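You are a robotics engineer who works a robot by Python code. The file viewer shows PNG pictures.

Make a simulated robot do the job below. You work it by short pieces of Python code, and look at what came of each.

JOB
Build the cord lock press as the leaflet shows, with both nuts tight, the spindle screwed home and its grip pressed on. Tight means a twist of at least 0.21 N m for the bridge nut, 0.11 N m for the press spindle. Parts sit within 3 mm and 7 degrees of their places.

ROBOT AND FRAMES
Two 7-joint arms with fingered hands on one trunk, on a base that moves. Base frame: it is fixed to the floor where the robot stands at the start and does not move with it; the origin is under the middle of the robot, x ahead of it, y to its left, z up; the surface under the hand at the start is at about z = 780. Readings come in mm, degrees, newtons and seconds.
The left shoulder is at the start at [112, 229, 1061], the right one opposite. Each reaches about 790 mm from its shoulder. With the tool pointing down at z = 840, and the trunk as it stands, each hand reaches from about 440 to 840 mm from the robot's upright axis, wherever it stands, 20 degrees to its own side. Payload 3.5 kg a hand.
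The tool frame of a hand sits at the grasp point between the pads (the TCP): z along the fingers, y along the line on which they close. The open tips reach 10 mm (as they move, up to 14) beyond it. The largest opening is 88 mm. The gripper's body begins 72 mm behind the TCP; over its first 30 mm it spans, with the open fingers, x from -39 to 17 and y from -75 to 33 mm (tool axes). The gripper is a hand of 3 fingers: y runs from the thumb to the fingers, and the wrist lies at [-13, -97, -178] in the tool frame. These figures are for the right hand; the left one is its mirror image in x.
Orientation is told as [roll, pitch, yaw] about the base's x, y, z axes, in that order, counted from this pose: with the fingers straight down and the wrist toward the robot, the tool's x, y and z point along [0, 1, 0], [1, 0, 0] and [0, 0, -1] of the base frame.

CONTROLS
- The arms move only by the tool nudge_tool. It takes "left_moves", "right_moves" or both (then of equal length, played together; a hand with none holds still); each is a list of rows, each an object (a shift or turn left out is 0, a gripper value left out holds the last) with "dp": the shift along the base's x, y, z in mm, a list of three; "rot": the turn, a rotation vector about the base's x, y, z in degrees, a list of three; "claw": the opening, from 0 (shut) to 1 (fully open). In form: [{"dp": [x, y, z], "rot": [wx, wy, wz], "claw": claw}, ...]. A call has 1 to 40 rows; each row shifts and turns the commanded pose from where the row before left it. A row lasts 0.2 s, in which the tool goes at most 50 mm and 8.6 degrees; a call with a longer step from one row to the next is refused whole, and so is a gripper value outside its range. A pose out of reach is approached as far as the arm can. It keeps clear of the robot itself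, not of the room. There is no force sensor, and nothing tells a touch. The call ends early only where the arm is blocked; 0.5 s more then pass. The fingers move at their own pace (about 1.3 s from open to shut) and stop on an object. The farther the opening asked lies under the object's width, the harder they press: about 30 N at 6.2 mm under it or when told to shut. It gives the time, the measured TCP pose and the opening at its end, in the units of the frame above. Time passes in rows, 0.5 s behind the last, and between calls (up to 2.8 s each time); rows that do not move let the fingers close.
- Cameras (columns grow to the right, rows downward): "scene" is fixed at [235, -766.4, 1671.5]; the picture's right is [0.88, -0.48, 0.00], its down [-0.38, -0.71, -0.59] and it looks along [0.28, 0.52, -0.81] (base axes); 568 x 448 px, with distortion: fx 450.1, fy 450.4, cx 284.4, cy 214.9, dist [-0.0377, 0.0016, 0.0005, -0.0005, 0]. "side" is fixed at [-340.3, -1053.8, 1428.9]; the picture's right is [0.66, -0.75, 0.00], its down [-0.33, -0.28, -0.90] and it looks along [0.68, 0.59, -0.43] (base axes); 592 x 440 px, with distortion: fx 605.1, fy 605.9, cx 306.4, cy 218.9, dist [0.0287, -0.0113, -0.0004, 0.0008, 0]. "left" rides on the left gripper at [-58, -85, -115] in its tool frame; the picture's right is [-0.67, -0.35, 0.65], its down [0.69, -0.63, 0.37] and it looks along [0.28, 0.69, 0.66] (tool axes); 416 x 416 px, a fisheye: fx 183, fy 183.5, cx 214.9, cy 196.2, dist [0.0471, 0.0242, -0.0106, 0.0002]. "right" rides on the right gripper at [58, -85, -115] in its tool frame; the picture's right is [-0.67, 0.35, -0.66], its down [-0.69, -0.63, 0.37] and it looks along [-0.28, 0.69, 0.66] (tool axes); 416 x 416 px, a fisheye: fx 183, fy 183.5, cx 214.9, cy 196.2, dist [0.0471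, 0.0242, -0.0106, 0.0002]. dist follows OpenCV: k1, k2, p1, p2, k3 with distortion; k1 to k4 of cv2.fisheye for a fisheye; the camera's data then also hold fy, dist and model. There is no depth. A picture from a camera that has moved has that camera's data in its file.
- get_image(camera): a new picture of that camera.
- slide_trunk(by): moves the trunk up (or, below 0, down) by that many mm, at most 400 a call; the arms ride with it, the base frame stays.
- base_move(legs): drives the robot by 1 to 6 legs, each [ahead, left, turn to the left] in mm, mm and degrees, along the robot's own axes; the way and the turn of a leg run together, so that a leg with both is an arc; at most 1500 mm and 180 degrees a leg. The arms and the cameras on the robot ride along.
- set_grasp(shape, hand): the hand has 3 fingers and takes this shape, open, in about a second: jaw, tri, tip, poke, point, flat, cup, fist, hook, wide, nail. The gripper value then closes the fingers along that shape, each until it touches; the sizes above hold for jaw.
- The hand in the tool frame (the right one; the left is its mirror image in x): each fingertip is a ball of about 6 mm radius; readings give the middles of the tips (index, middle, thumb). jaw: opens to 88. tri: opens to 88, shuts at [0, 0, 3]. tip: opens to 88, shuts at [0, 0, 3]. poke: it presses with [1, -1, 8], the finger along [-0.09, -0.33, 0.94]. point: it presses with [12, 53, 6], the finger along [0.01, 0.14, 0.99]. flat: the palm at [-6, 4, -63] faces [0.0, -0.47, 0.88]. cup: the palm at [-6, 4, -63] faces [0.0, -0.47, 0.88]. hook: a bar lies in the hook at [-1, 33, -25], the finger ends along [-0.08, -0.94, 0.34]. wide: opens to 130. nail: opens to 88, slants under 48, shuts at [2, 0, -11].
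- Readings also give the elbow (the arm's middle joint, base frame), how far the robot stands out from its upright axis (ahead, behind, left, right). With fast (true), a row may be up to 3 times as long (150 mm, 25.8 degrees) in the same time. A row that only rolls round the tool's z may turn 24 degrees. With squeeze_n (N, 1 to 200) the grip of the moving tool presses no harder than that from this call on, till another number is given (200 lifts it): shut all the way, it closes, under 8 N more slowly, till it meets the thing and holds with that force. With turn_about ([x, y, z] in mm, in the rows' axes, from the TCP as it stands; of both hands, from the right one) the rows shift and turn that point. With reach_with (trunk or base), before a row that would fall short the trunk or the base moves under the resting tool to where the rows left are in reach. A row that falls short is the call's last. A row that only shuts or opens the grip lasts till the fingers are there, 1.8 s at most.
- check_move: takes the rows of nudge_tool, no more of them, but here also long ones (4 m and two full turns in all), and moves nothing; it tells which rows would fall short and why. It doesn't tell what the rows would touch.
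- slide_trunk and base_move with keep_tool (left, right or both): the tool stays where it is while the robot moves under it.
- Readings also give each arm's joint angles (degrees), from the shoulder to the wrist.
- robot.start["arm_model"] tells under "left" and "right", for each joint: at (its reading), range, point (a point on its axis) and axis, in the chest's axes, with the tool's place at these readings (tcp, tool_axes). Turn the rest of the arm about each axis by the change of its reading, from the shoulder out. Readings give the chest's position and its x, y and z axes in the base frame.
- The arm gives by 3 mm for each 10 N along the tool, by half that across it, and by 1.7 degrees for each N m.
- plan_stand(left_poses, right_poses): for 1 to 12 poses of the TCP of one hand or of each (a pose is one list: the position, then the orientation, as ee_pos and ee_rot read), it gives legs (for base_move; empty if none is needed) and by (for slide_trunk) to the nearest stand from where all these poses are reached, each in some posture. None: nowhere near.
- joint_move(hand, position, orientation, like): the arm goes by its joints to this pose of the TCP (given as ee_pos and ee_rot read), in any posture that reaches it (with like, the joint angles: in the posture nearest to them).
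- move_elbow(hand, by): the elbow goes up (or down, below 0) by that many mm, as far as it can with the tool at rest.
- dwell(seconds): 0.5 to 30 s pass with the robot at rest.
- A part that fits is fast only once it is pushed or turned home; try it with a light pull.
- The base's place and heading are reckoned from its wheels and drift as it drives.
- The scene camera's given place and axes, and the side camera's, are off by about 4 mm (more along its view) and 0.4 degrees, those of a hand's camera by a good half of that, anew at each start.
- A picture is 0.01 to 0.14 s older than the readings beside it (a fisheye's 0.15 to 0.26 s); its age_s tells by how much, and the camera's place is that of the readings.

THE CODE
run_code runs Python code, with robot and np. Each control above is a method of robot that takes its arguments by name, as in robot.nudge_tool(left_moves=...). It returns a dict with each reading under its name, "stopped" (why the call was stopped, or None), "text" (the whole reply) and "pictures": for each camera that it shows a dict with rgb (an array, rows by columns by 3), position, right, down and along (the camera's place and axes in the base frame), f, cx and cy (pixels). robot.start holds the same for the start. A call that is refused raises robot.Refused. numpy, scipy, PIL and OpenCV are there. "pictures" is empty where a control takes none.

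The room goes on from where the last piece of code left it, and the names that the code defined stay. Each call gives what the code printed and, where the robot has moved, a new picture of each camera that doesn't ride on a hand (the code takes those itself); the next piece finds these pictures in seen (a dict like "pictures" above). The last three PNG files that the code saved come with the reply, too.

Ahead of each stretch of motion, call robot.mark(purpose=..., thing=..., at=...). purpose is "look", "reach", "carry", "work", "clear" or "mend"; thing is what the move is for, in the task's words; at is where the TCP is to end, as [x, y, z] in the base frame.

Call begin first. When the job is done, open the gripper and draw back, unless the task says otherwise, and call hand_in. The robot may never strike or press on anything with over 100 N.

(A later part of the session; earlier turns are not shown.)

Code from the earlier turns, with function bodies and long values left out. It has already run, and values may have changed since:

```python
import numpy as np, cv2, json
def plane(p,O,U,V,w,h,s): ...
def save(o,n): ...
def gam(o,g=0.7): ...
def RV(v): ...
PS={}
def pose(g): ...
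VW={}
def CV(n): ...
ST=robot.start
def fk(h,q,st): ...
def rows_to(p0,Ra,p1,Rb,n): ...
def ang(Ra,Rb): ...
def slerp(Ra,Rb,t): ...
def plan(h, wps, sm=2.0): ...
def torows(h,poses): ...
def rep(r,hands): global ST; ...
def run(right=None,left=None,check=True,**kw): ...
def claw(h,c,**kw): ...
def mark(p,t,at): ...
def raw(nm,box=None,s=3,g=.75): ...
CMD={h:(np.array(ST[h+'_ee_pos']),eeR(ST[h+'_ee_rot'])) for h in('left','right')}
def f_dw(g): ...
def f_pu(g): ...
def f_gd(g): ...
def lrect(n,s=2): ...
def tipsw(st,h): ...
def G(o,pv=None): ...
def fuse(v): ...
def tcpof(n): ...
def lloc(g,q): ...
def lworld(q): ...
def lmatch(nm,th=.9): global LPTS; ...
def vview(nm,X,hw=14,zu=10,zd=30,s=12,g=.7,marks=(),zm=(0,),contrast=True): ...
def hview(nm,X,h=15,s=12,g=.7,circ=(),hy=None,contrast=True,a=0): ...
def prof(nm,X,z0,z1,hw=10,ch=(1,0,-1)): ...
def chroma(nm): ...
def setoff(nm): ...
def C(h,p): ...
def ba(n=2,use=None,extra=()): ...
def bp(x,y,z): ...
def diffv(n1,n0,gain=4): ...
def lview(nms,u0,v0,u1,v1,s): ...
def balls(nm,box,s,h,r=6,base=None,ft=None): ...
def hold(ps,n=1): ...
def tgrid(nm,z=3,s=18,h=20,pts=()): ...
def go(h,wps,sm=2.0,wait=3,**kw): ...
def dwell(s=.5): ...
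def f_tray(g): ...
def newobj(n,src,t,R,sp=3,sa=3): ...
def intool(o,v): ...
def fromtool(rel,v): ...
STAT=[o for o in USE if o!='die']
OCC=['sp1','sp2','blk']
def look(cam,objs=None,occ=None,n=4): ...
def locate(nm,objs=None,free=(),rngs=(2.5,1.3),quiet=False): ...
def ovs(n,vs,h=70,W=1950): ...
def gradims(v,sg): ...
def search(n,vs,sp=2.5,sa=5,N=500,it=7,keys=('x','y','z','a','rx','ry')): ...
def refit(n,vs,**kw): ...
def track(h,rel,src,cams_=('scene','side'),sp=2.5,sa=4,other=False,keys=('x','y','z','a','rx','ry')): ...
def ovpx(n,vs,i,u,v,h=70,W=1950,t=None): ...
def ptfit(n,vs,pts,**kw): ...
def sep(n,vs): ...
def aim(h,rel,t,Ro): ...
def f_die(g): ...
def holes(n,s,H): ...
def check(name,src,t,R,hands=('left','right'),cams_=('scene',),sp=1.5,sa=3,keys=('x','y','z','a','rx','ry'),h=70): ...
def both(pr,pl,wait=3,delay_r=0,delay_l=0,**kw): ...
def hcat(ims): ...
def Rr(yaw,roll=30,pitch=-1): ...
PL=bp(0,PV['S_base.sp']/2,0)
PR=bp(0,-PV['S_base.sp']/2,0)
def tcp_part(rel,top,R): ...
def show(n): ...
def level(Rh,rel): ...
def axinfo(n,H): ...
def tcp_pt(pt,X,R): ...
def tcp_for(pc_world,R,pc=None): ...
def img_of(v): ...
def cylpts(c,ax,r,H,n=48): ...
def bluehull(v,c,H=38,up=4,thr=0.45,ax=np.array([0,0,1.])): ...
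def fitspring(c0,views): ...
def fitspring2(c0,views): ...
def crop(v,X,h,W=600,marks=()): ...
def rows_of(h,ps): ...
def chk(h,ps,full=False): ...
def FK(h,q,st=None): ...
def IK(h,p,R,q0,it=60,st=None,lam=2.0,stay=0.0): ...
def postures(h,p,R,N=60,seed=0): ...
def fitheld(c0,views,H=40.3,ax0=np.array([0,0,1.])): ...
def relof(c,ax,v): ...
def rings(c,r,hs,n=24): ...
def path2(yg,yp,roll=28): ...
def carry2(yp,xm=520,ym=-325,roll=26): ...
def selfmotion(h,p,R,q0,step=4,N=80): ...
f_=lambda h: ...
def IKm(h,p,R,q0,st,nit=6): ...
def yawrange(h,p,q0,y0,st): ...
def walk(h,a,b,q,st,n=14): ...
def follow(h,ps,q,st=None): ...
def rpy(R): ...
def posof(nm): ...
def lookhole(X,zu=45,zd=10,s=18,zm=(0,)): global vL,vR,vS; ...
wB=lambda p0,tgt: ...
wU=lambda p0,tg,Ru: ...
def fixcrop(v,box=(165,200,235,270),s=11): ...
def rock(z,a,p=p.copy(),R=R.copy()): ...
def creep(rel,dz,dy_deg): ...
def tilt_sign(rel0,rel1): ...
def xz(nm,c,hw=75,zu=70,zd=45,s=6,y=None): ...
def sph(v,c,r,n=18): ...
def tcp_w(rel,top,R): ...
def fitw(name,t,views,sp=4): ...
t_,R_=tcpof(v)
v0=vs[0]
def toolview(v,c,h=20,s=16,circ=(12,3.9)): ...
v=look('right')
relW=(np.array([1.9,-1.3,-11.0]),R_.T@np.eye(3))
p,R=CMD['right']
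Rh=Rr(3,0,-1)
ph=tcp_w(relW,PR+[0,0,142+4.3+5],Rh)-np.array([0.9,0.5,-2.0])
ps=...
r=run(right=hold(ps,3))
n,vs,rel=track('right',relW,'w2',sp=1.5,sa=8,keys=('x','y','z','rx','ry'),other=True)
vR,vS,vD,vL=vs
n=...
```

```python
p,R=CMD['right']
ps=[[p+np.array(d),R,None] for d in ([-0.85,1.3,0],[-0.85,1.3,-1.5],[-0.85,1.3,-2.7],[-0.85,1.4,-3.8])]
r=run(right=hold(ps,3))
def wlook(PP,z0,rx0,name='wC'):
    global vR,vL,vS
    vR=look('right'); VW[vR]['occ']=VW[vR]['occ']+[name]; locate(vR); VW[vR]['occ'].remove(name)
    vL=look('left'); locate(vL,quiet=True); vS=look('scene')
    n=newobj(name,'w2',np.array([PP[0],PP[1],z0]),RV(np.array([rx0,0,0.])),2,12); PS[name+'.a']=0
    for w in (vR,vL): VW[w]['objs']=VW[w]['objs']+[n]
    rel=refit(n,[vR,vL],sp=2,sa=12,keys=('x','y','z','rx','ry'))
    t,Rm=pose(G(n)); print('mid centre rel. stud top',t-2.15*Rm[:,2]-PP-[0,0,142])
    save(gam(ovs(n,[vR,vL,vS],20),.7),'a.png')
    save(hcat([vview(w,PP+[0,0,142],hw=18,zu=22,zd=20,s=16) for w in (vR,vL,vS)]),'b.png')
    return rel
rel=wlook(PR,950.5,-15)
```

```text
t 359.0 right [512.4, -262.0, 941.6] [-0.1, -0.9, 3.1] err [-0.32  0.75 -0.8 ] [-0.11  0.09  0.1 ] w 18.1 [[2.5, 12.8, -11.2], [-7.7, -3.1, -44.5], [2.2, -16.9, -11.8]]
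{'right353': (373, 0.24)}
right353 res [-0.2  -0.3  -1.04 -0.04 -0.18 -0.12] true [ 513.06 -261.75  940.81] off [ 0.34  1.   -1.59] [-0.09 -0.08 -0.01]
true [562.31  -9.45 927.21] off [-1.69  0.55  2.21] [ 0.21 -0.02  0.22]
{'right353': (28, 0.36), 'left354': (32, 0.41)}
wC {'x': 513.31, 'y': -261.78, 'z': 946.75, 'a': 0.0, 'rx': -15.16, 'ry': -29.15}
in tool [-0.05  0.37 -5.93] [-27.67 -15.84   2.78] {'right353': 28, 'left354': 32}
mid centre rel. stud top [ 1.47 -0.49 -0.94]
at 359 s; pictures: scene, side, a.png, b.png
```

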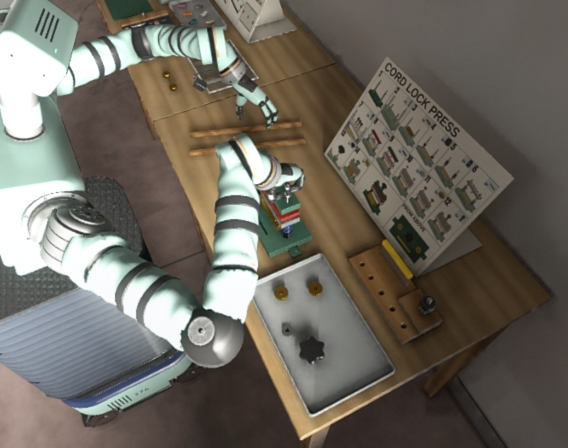

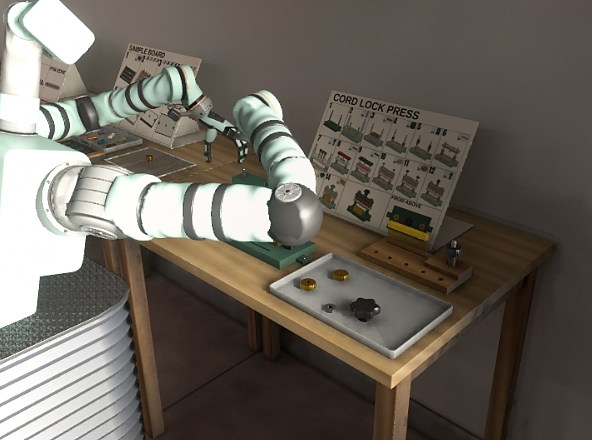

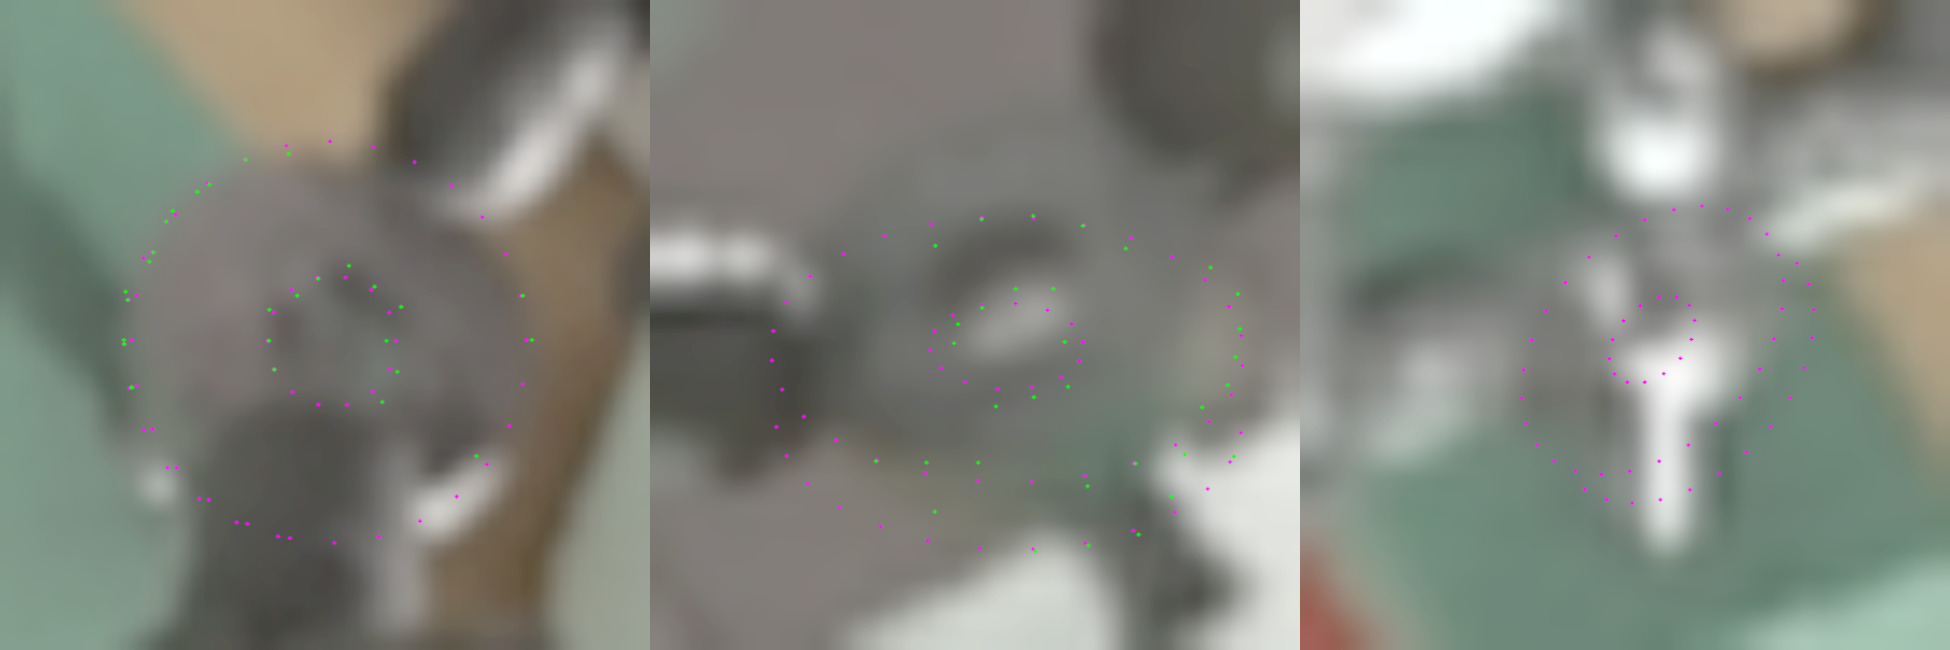

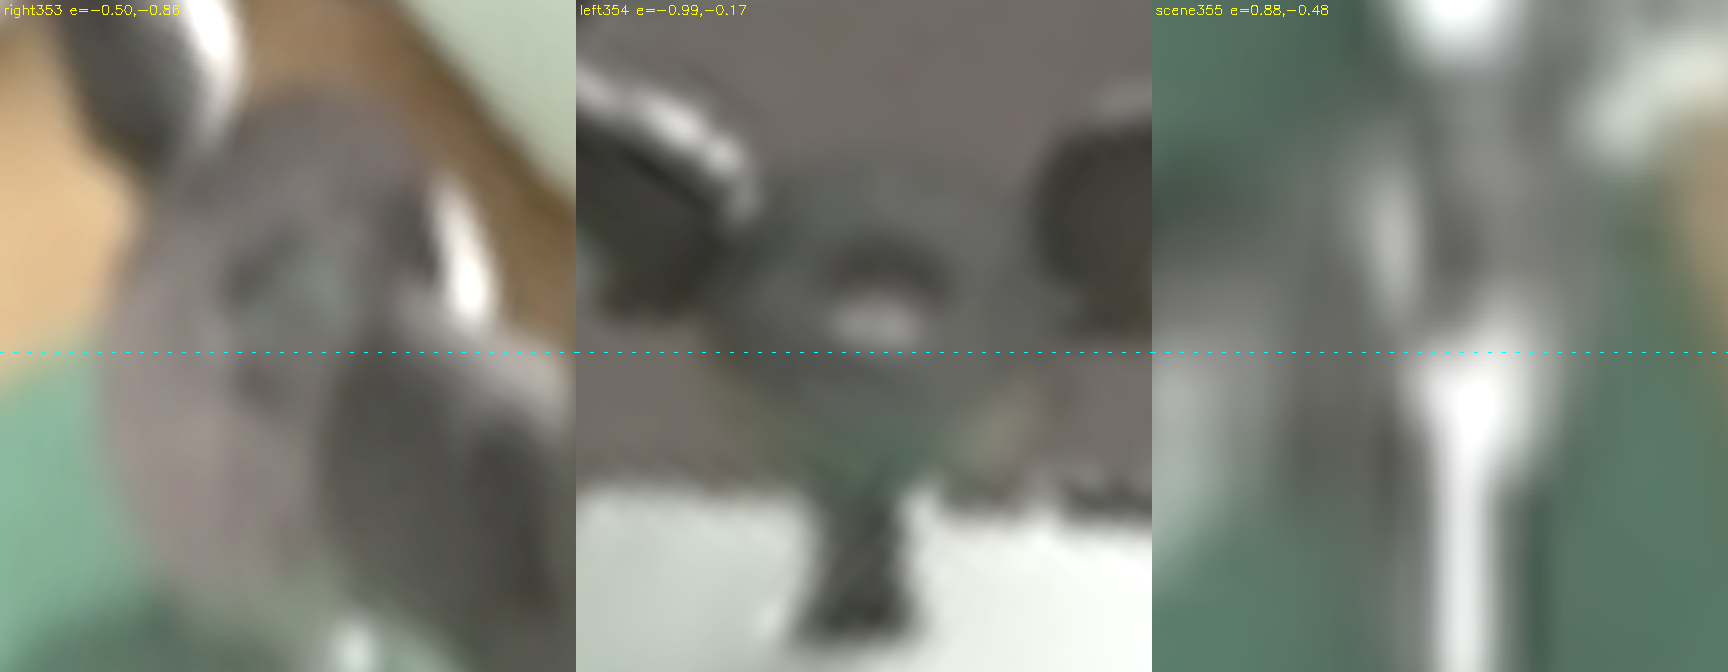

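```python
p,R=CMD['right']
ps=[[p+np.array(d),R,None] for d in ([0.7,-0.7,-0.5],[0.7,-1.2,-1.3],[0.7,-1.3,-2.4],[0.7,-1.1,-3.5])]
r=run(right=hold(ps,3))
rel=wlook(PR,946.5,-15)
```

```text
t 360.5 right [515.0, -263.6, 937.5] [-0.1, -0.9, 3.1] err [ 1.58  0.25 -1.4 ] [-0.11  0.09  0.1 ] w 18.1 [[2.5, 12.8, -11.2], [-7.7, -3.1, -44.5], [2.2, -16.9, -11.8]]
{'right356': (364, 0.27)}
right356 res [-0.83 -0.11 -0.27 -0.02 -0.21 -0.1 ] true [ 514.17 -263.44  936.93] off [ 0.75  0.4  -1.97] [-0.1  -0.11  0.  ]
true [562.25  -9.33 927.25] off [-1.75  0.67  2.25] [ 0.21 -0.03  0.23]
{'right356': (23, 0.32), 'left357': (36, 0.25)}
wC {'x': 511.48, 'y': -261.22, 'z': 947.52, 'a': 0.0, 'rx': -18.56, 'ry': -2.82}
in tool [  2.34  -2.37 -10.64] [ -1.24 -18.55   2.8 ] {'right356': 23, 'left357': 36}
mid centre rel. stud top [-1.3  -0.07 -0.39]
at 361 s; pictures: scene, side, a.png, b.png
```

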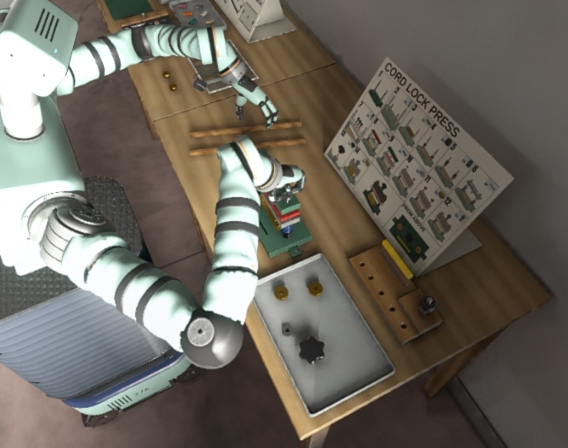

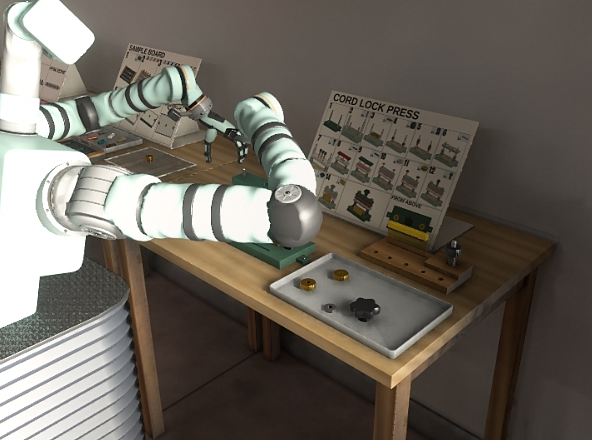

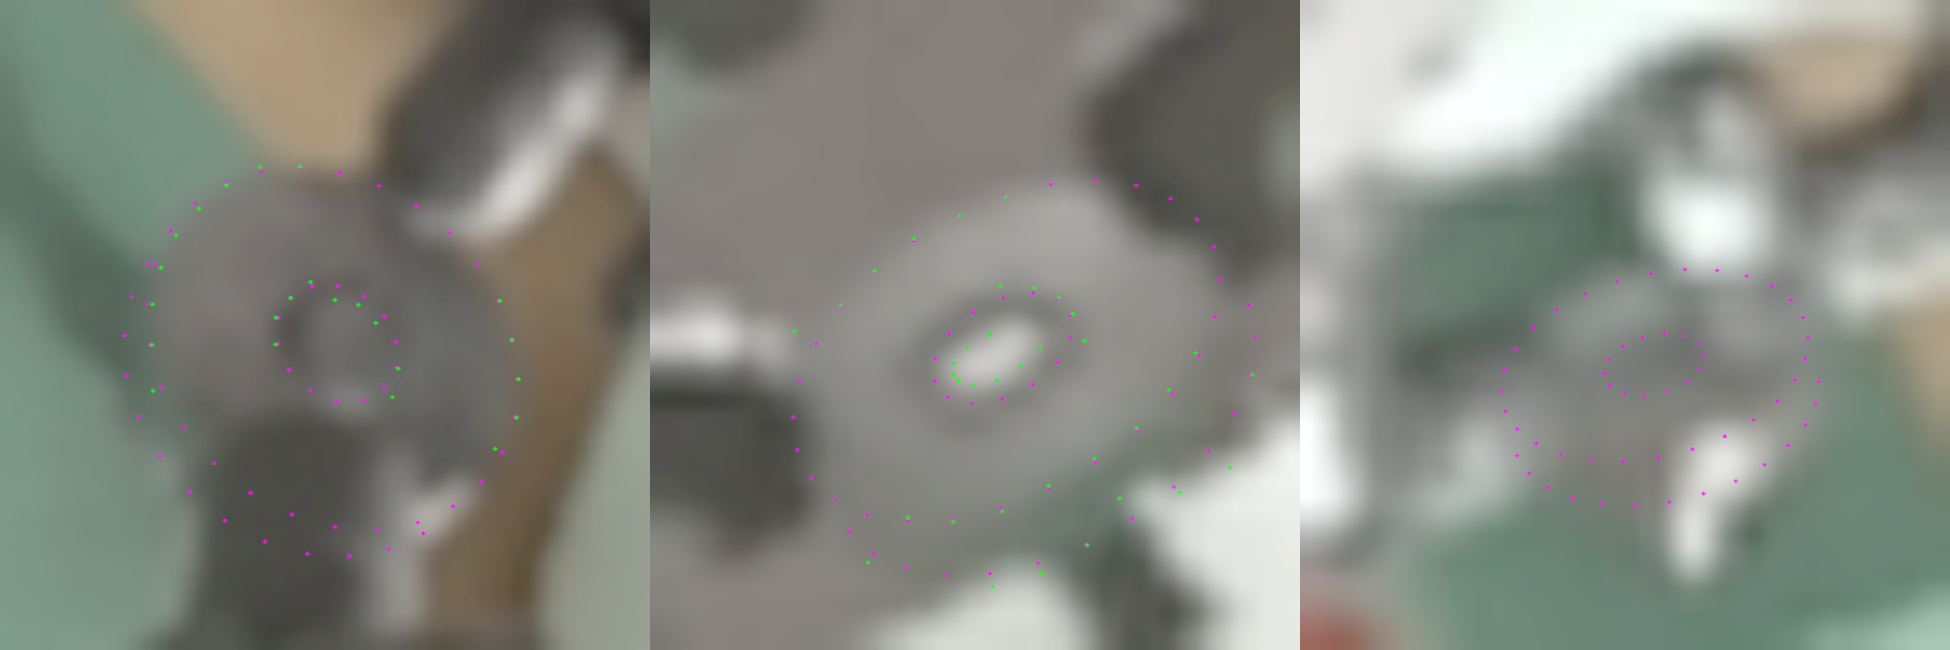

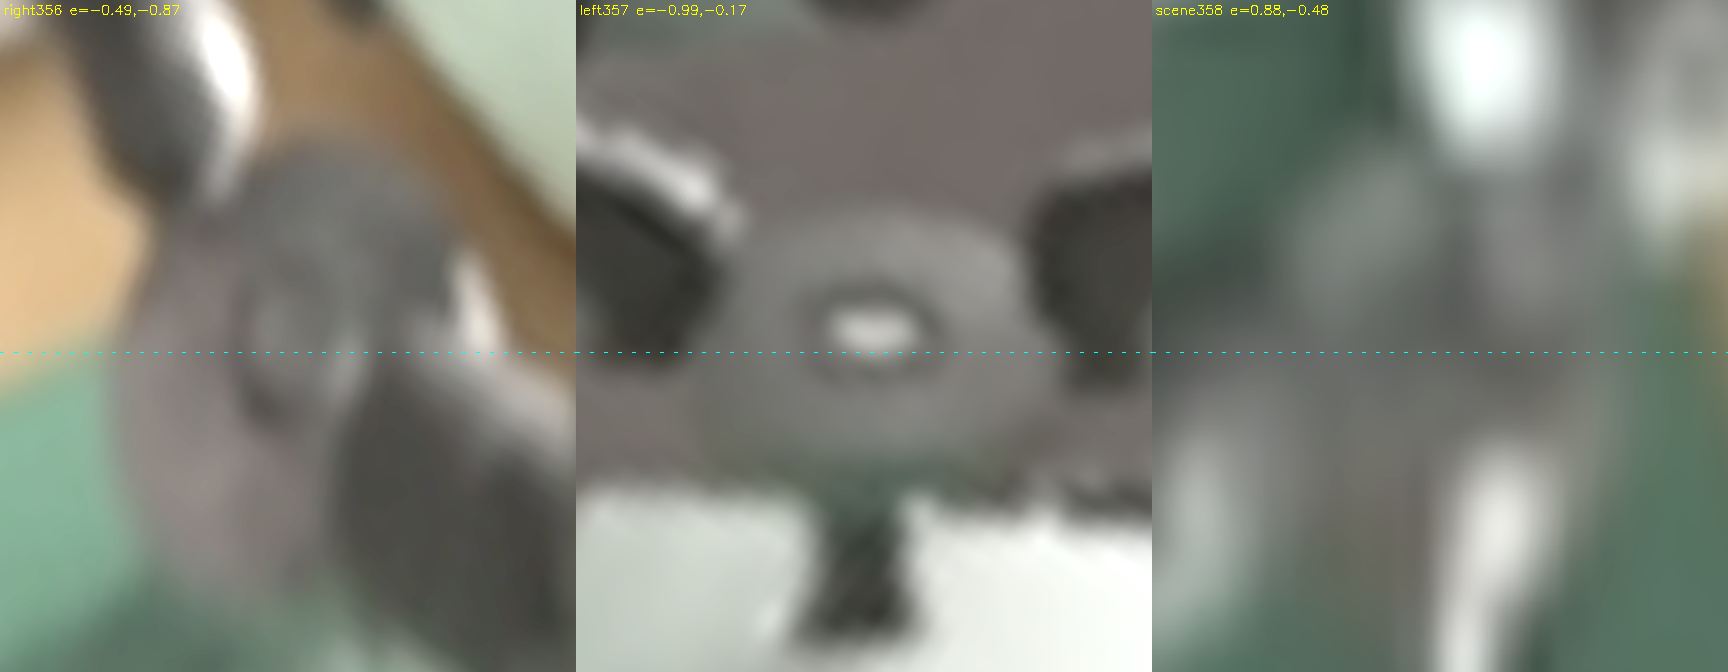

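```python
p,R=CMD['right']
ps=[[p+np.array(d),R,None] for d in ([0,-0.1,-1.5],[0,0,-3.5],[0,0.2,-6],[0,0.3,-9],[0,0.3,-12])]
r=run(right=hold(ps,3))
rel=wlook(PR,936,-8)
```

```text
t 362.2 right [513.8, -263.5, 927.3] [-0.1, -0.9, 3.1] err [0.38 0.05 0.4 ] [-0.11  0.09  0.1 ] w 18.1 [[2.5, 12.8, -11.2], [-7.7, -3.1, -44.5], [0.8, -16.9, -12.1]]
{'right359': (357, 0.26)}
right359 res [-0.26  0.25 -1.7   0.04 -0.13 -0.07] true [ 513.94 -263.21  924.82] off [ 0.52  0.33 -2.08] [-0.05 -0.04  0.  ]
true [562.29  -9.43 927.25] off [-1.71  0.57  2.25] [ 0.21 -0.02  0.22]
{'right359': (16, 0.29), 'left360': (20, 0.24)}
wC {'x': 514.5, 'y': -262.42, 'z': 936.38, 'a': 0.0, 'rx': -13.94, 'ry': -14.95}
in tool [  0.75   0.81 -11.54] [-13.55 -14.3    2.85] {'right359': 16, 'left360': 20}
mid centre rel. stud top [  2.16  -1.1  -11.52]
at 362 s; pictures: scene, side, a.png, b.png
```

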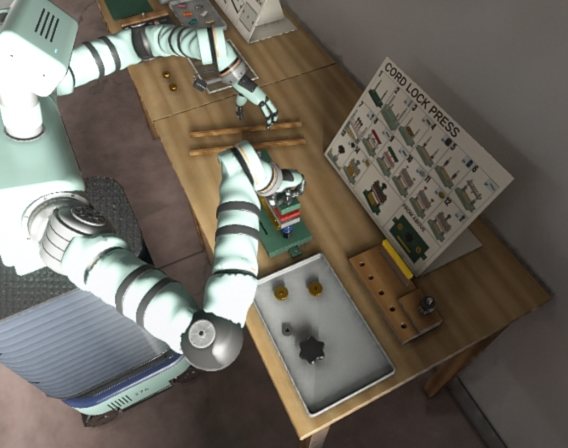

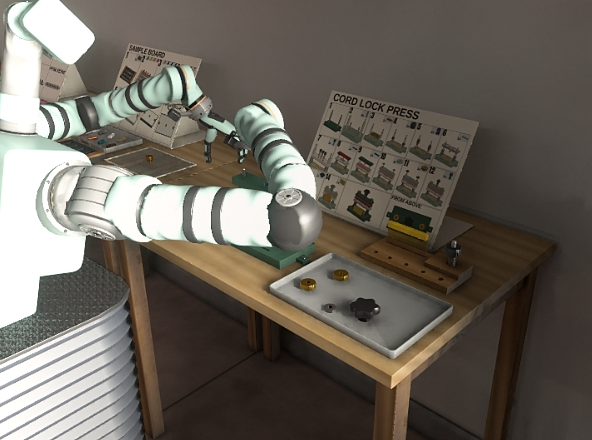

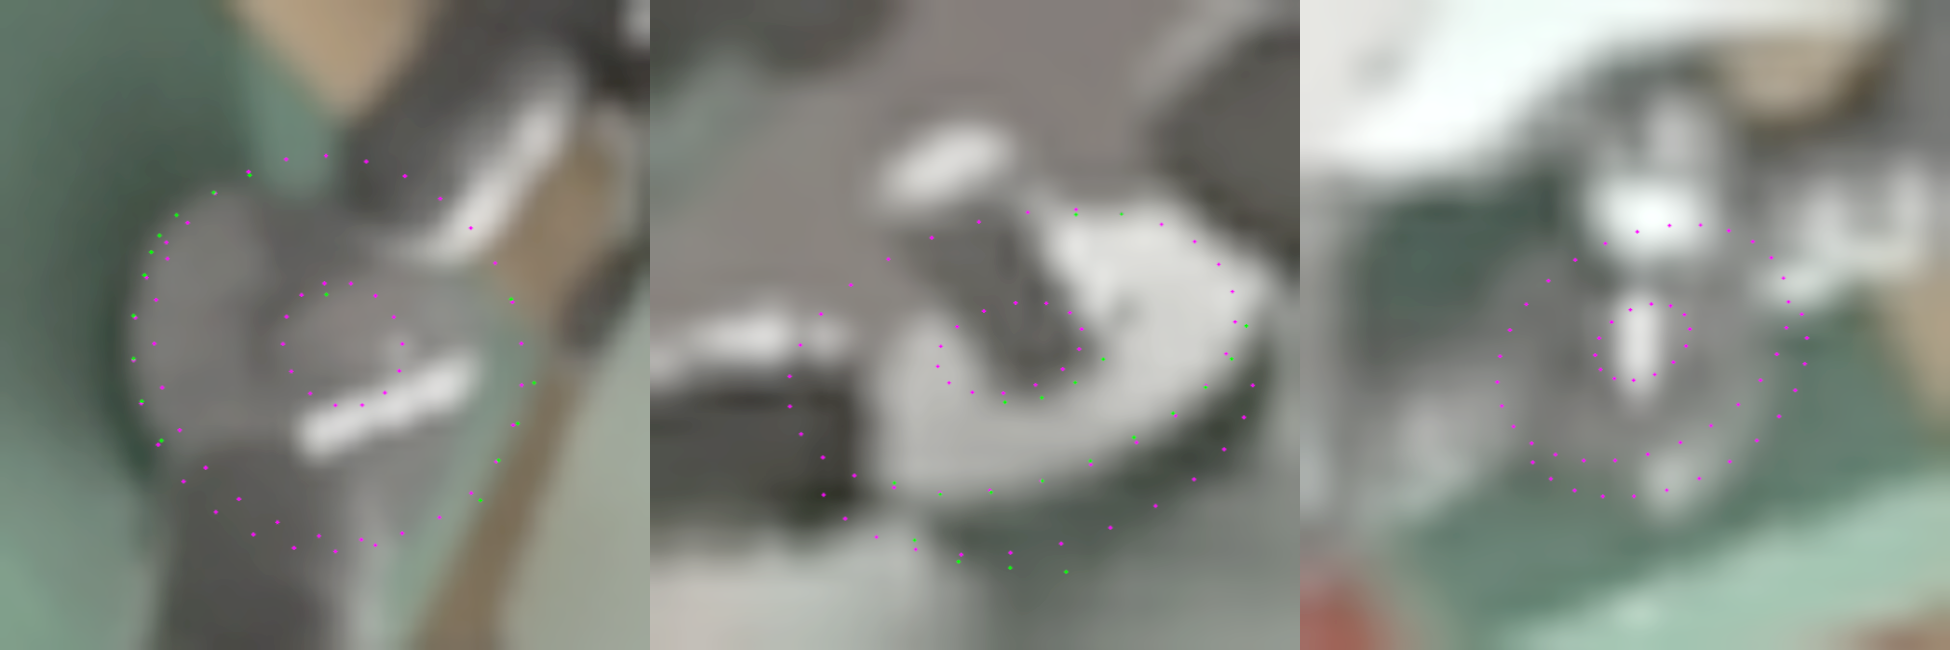

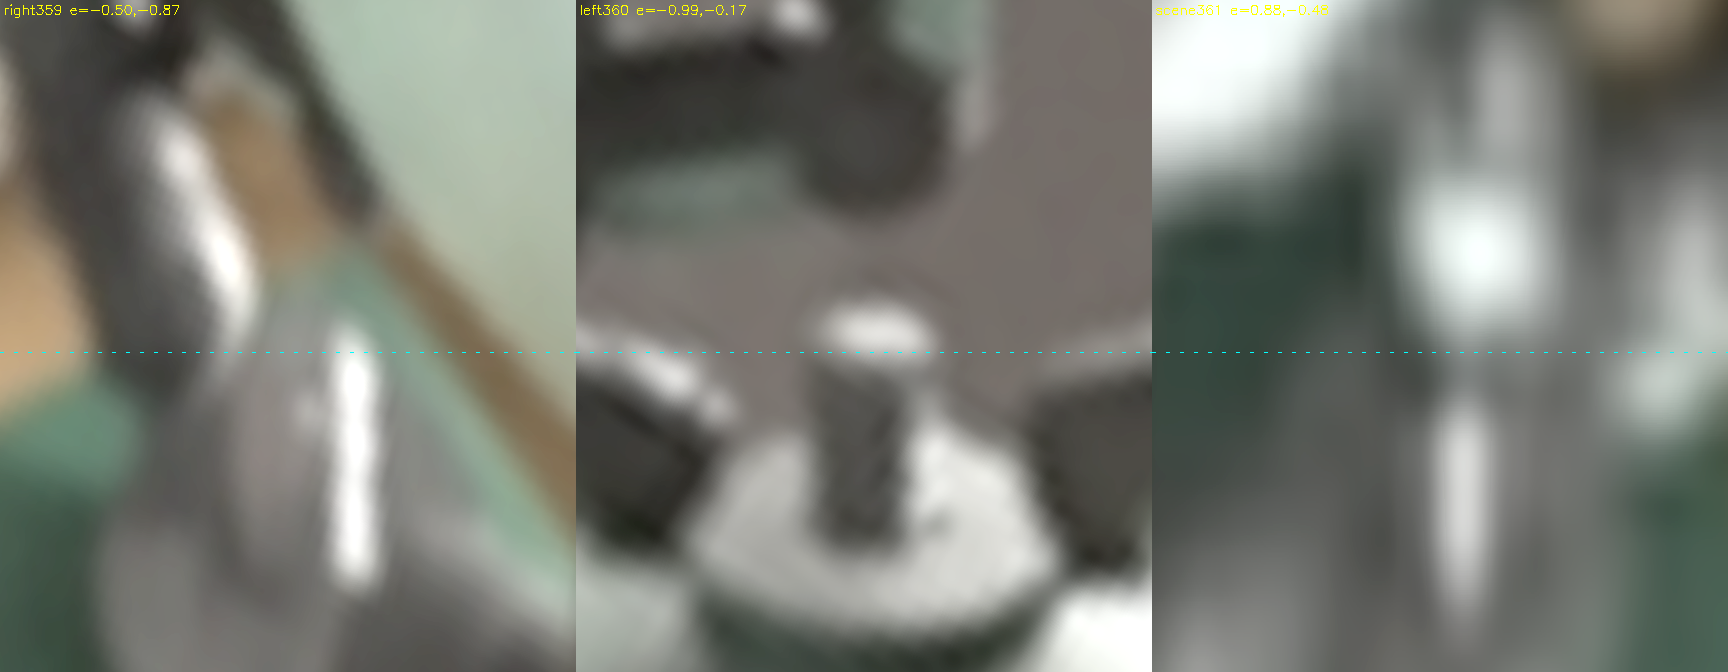

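```python
mark('clear','washer',[514,-263,955])
p,R=CMD['right']
r=run(right=[[p,R,0.39],[p,R,None]])
w1=posof('w1'); print(w1)
Rn=Rr(50,0,-1)
tg=w1-Rn@np.array([0.6,-0.8,-14.8]); print(tg)
mark('reach','washer',list(tg))
pc=tg-np.array([0.8,0.5,-1.5])
ps=plan('right',[(p+[0,0,22],None,11),(np.array([490,-330,945.]),Rr(15,0,-1),40),(np.array([420,-445,850.]),Rn,42),(pc+[0,0,30],Rn,20),(pc+[0,0,12],Rn,10)])
print(len(ps),chk('right',ps+[[pc,Rn,None]]))
r=run(right=hold(ps,3))
v=look('right'); locate(v,free=['w1.x','w1.y']); show('w1'); t_,R_=tcpof(v); print(R_.T@(posof('w1')-t_),ST['right_joint angles'])
vL=look('left'); locate(vL,quiet=True); vS=look('scene'); vD=look('side')
save(hcat([gam(crop(v,w1+[0,0,5],50,660),.7),hview(v,posof('w1'),h=25,s=13.2,circ=[12,3.9])]),'a.png')
save(hcat([vview(w,PR+[0,0,125],hw=18,zu=25,zd=15,s=16) for w in (vL,vS,vD)]),'b.png')
```

```text
t 363.6 right [513.8, -263.4, 927.4] [-0.1, -0.9, 3.1] err [0.38 0.15 0.5 ] [-0.11  0.09  0.1 ] w 34.1 [[1.3, 23.0, -9.6], [-6.7, -2.9, -40.3], [1.5, -22.6, -11.6]]
[ 404.15 -462.7   791.38]
[ 405.29 -462.27  776.6 ]
15 every row is in reach
t 367.4 right [404.2, -461.7, 788.2] [0.0, -1.0, 50.1] err [-0.29  1.07 -1.9 ] [-0.  -0.   0.1] w 34.1 [[1.3, 23.0, -9.6], [-8.3, -2.8, -40.0], [1.5, -22.6, -11.6]]
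{'right362': (330, 0.19)}
right362 res [ 0.54  1.35 -0.11  0.07 -0.08 -0.23] true [ 405.29 -460.63  787.67] off [ 0.79  2.14 -2.43] [ 0.13 -0.04 -0.09]
w1 {'x': 404.29, 'y': -462.62, 'z': 791.38}
[-0.52 -2.09 -3.75] [-2.9, 61.6, 31.9, 105.3, 125.1, -97.4, -20.0]
true [562.25  -9.55 927.23] off [-1.75  0.45  2.23] [ 0.22 -0.02  0.22]
at 367 s; pictures: scene, side, a.png, b.png
```

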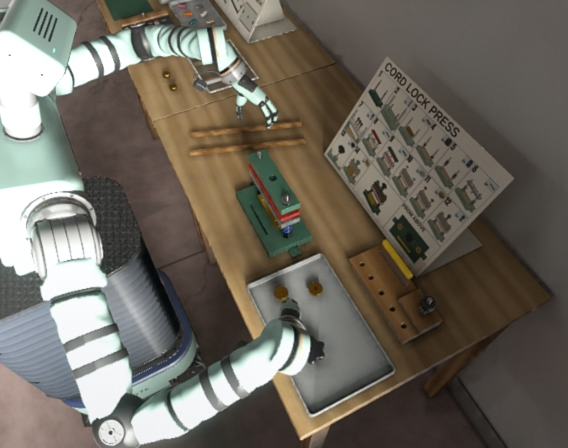

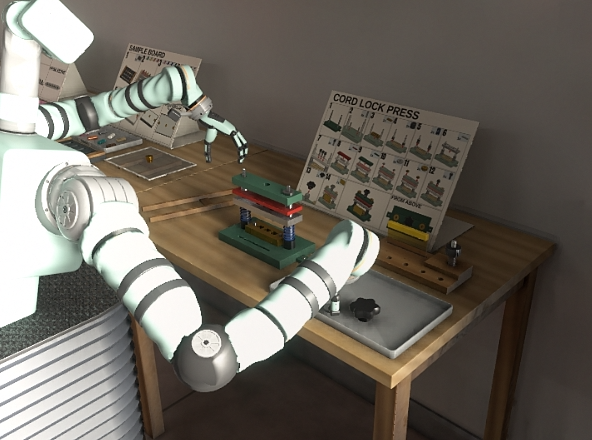

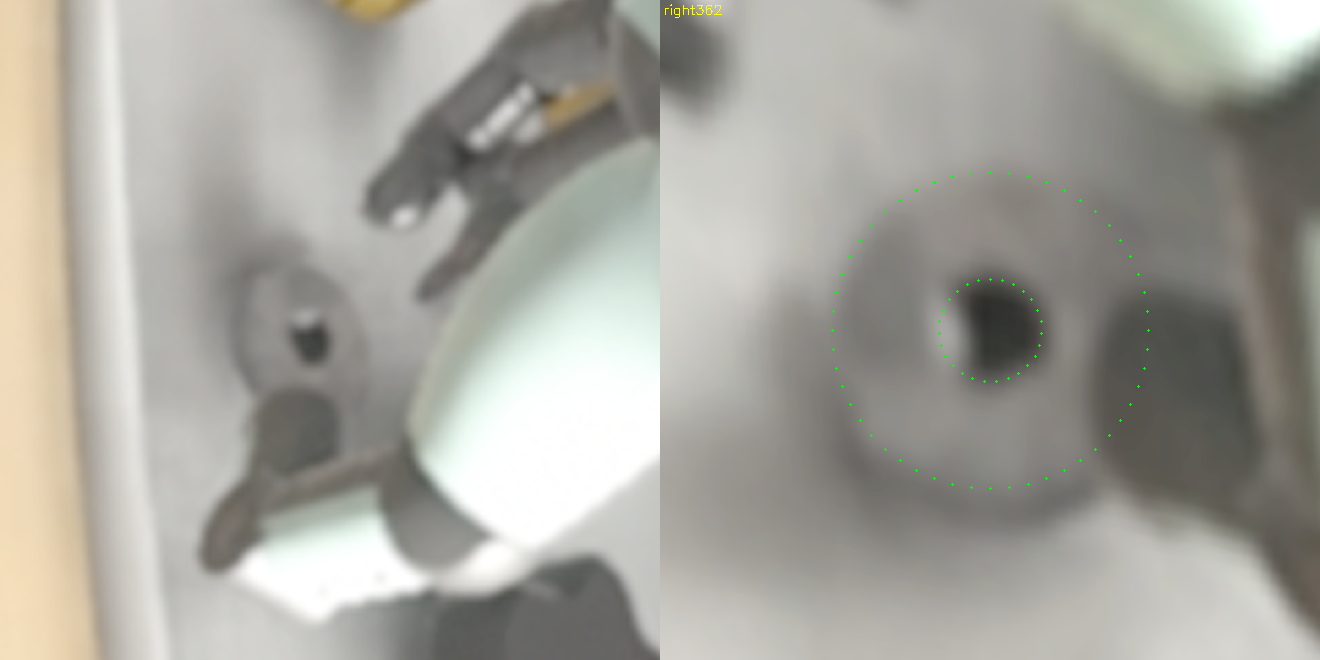

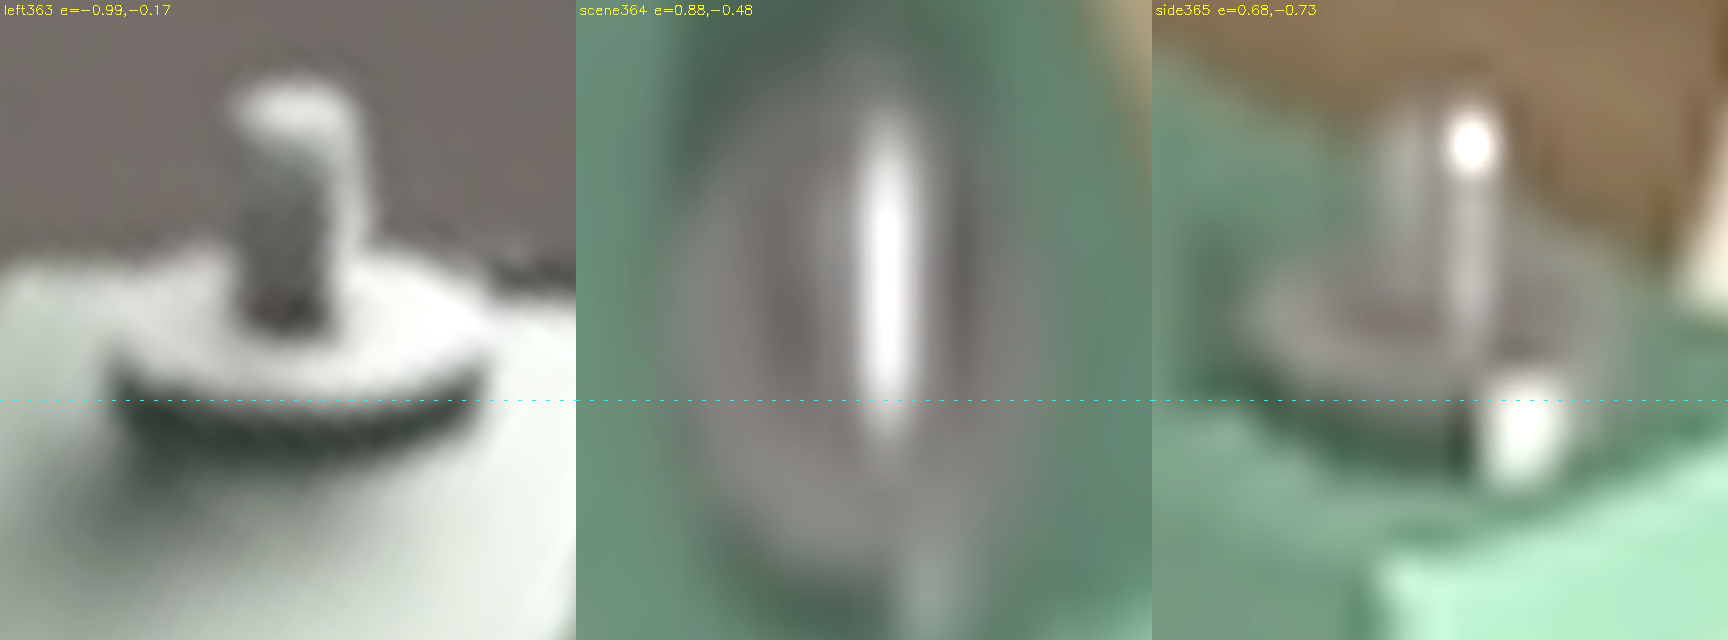

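```python
n=newobj('wR','w2',PR+[0,0,130],np.eye(3),1,1); OCC.append('wR')
W1=posof('w1')+R_@np.array([0.15,-0.2,-0.3])
p,R=CMD['right']
tg=W1-R_@np.array([0.6,-0.8,-14.6]); d=tg-t_; print(d)
pa=p+[d[0],d[1],-2]; pd=p+d
r=run(right=[[pa,R,None],[pd+[0,0,4],R,None],[pd,R,None],[pd,R,None],[pd,R,0.0]]+[[pd,R,None]]*3,squeeze_n=5)
STAT.remove('w1')
v=look('right'); locate(v); t_,R_=tcpof(v); print(R_.T@(W1-t_)); v0=v
save(hcat([gam(crop(v,W1+[0,0,2],30,640),.7),toolview(v,[0.6,-0.8,(R_.T@(W1-t_))[2]])]),'a.png')
```

```text
[ -0.09  -1.6  -10.58]
t 369.7 right [403.5, -463.3, 779.7] [0.0, -1.0, 50.1] err [-0.9   1.07  0.18] [-0.  -0.   0.1] w 19.9 [[2.1, 15.7, -10.2], [-6.6, -3.1, -41.0], [1.2, -17.0, -11.6]]
{'right366': (286, 0.21)}
right366 res [ 1.53  1.61 -0.49  0.07 -0.13 -0.17] true [ 405.61 -462.16  778.8 ] off [ 1.21  2.21 -0.72] [ 0.11 -0.05 -0.11]
[  0.87  -1.15 -12.9 ]
at 370 s; pictures: scene, side, a.png
```

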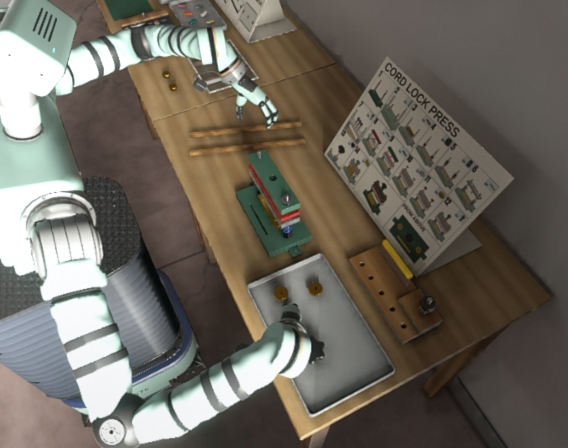

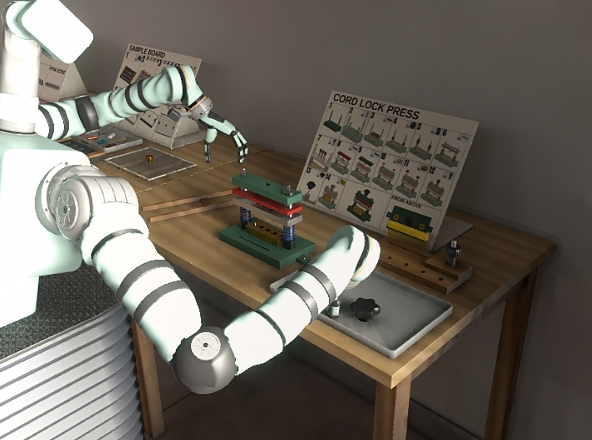

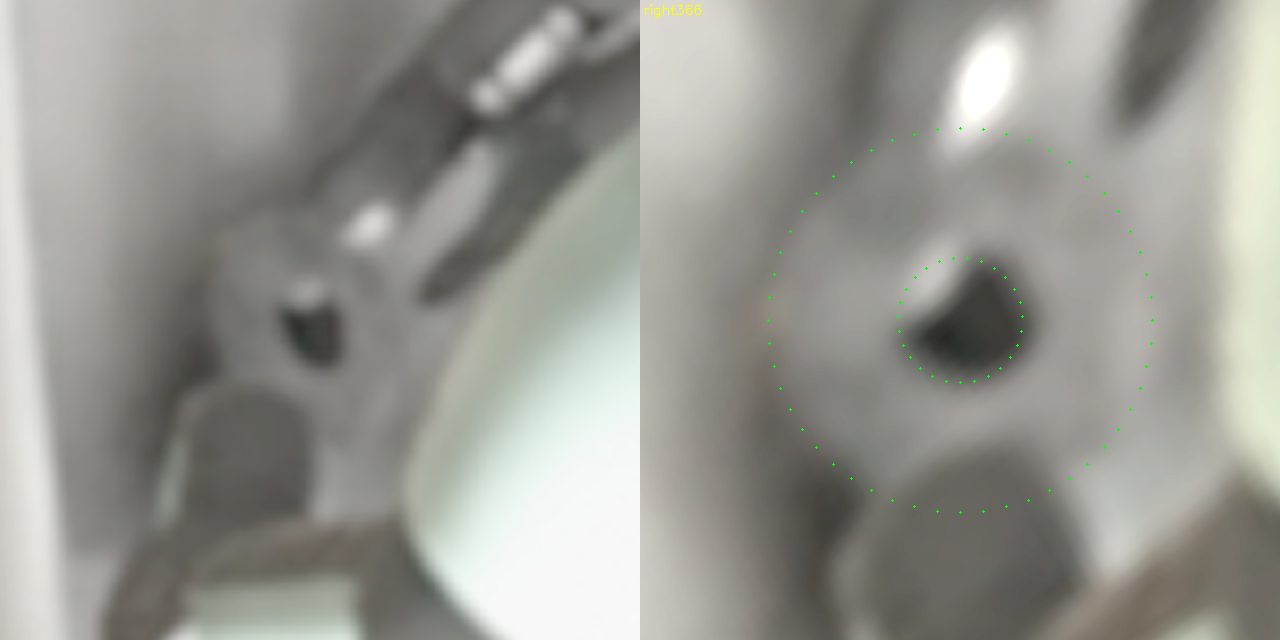

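```python
mark('carry','washer',list(PL+[0,0,120]))
p,R=CMD['right']
r=run(right=hold([[p+[0,0,z],R,None] for z in (1,4,11,19)],3))
relW=(np.array([0.4,-0.8,-12]),R_.T@np.eye(3))
n,vs,rel=track('right',relW,'w2',sp=1.5,sa=8,keys=('x','y','z','rx','ry'))
save(hcat([toolview(w,[0.6,-0.8,-12.9]) for w in (v0,vs[0])]+[cv2.resize(gam(ovs(n,vs[2:3],25),.7),(640,640))]),'a.png')
```

```text
t 371.2 right [403.7, -464.4, 796.7] [0.0, -1.0, 50.1] err [-0.7  -0.03 -1.82] [-0.  -0.   0.1] w 18.7 [[2.2, 14.1, -9.7], [-7.4, -3.6, -46.7], [1.2, -17.5, -10.9]]
{'right367': (258, 0.17)}
right367 res [ 1.5   2.36  0.01  0.01 -0.1  -0.17] true [ 405.91 -462.04  797.04] off [ 1.51  2.33 -1.48] [ 0.07 -0.05 -0.1 ]
{'right367': (32, 0.27)}
w2_367 {'x': 404.85, 'y': -462.6, 'z': 809.67, 'a': 0.01, 'rx': 1.77, 'ry': 1.52}
in tool [  0.45  -0.87 -12.65] [ 1.66  1.85 49.9 ] {'right367': 32, 'scene368': 0, 'side369': 0}
at 371 s; pictures: scene, side, a.png
```

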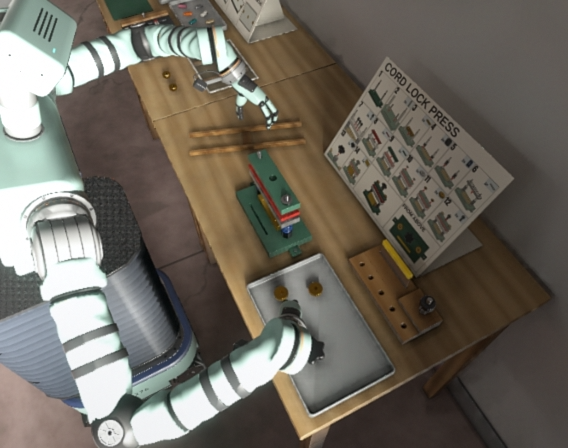

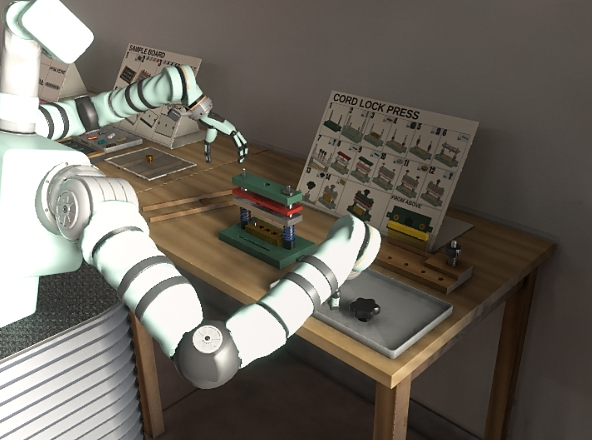

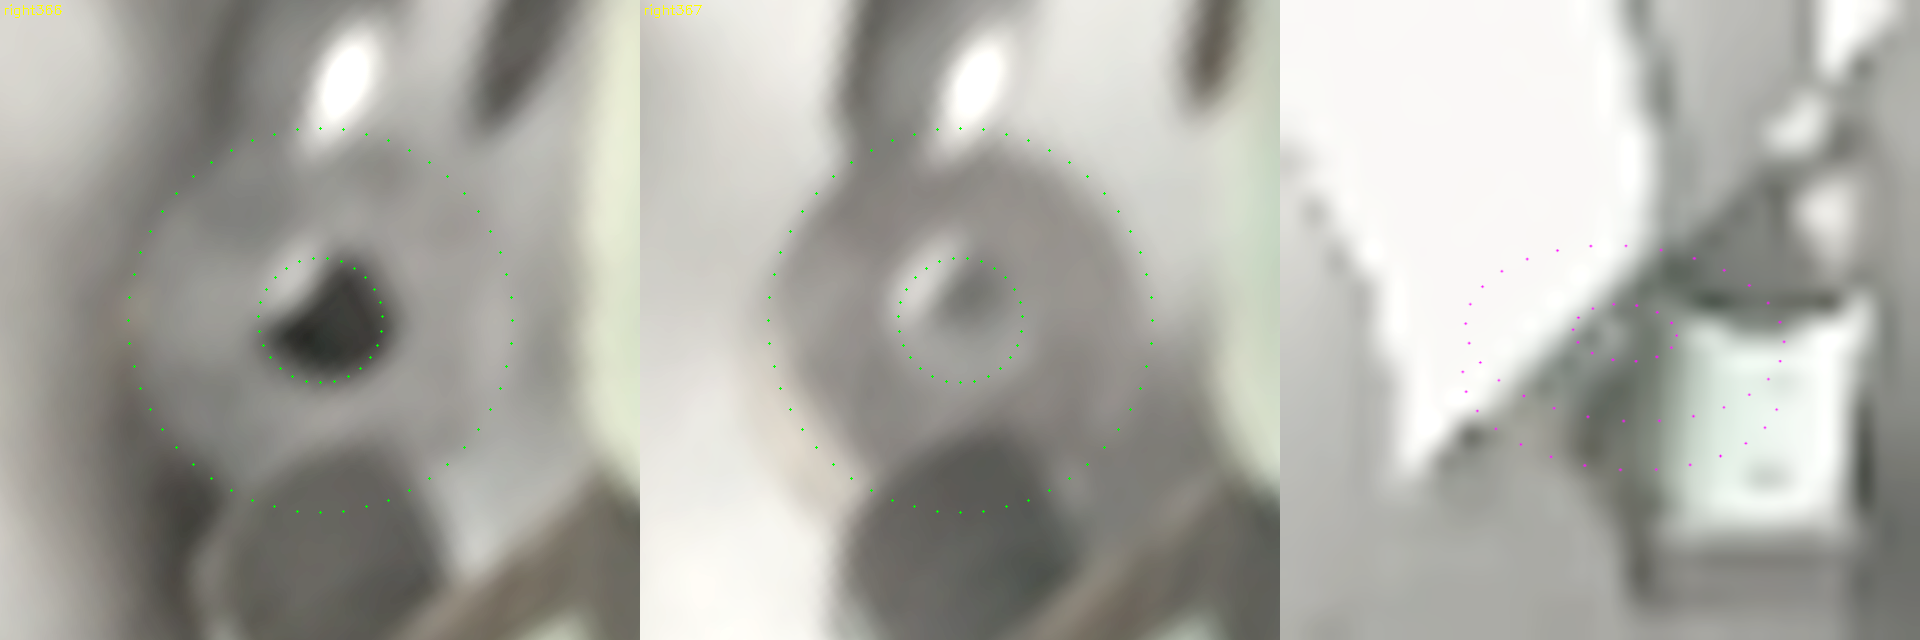

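```python
relW=(np.array([0.45,-0.9,-12.6]),rel[1])
p,R=CMD['right']
Rh=Rr(10,0,-1)
ph=tcp_w(relW,PL+[0,0,143.2+5+3.5],Rh)-np.array([0.4,0.0,-2.3])
ps=plan('right',[(p+[3,6,20],None,12),(np.array([432,-395,885.]),Rr(38,0,-1),24),(np.array([472,-290,952.]),Rr(24,0,-1),28),(ph+[-8,-35,10],Rh,28),(ph,Rh,10)],sm=3)
print(len(ps),chk('right',ps))
r=run(right=hold(ps,3))
print(ST['right_joint angles'])
rel=wlook(PL,955.5,0)
```

```text
23 every row is in reach
t 376.5 right [519.6, -122.7, 944.0] [0.1, -0.7, 10.2] err [ 0.52  0.46 -1.29] [0.05 0.31 0.2 ] w 0.3 [[4.2, 2.7, -11.0], [-7.4, -3.6, -46.7], [1.8, -5.9, -11.2]]
[89.1, 63.1, -48.4, 125.0, 99.9, -110.7, 103.4]
{'right370': (371, 0.23)}
right370 res [-0.57 -0.19  0.26  0.02 -0.1   0.01] true [ 519.32 -123.02  944.39] off [ 0.25  0.14 -0.91] [0.02 0.11 0.23]
true [562.27  -8.93 927.4 ] off [-1.73  1.07  2.4 ] [ 0.19 -0.01  0.23]
{'right370': (4, 0.19), 'left371': (5, 0.08)}
wC {'x': 519.68, 'y': -125.28, 'z': 959.5, 'a': 0.0, 'rx': -5.38, 'ry': -5.08}
in tool [ -2.29   0.18 -15.12] [-3.7  -5.94 10.17] {'right370': 4, 'left371': 5}
mid centre rel. stud top [ 1.57 -2.57 11.5 ]
at 377 s; pictures: scene, side, a.png, b.png
```

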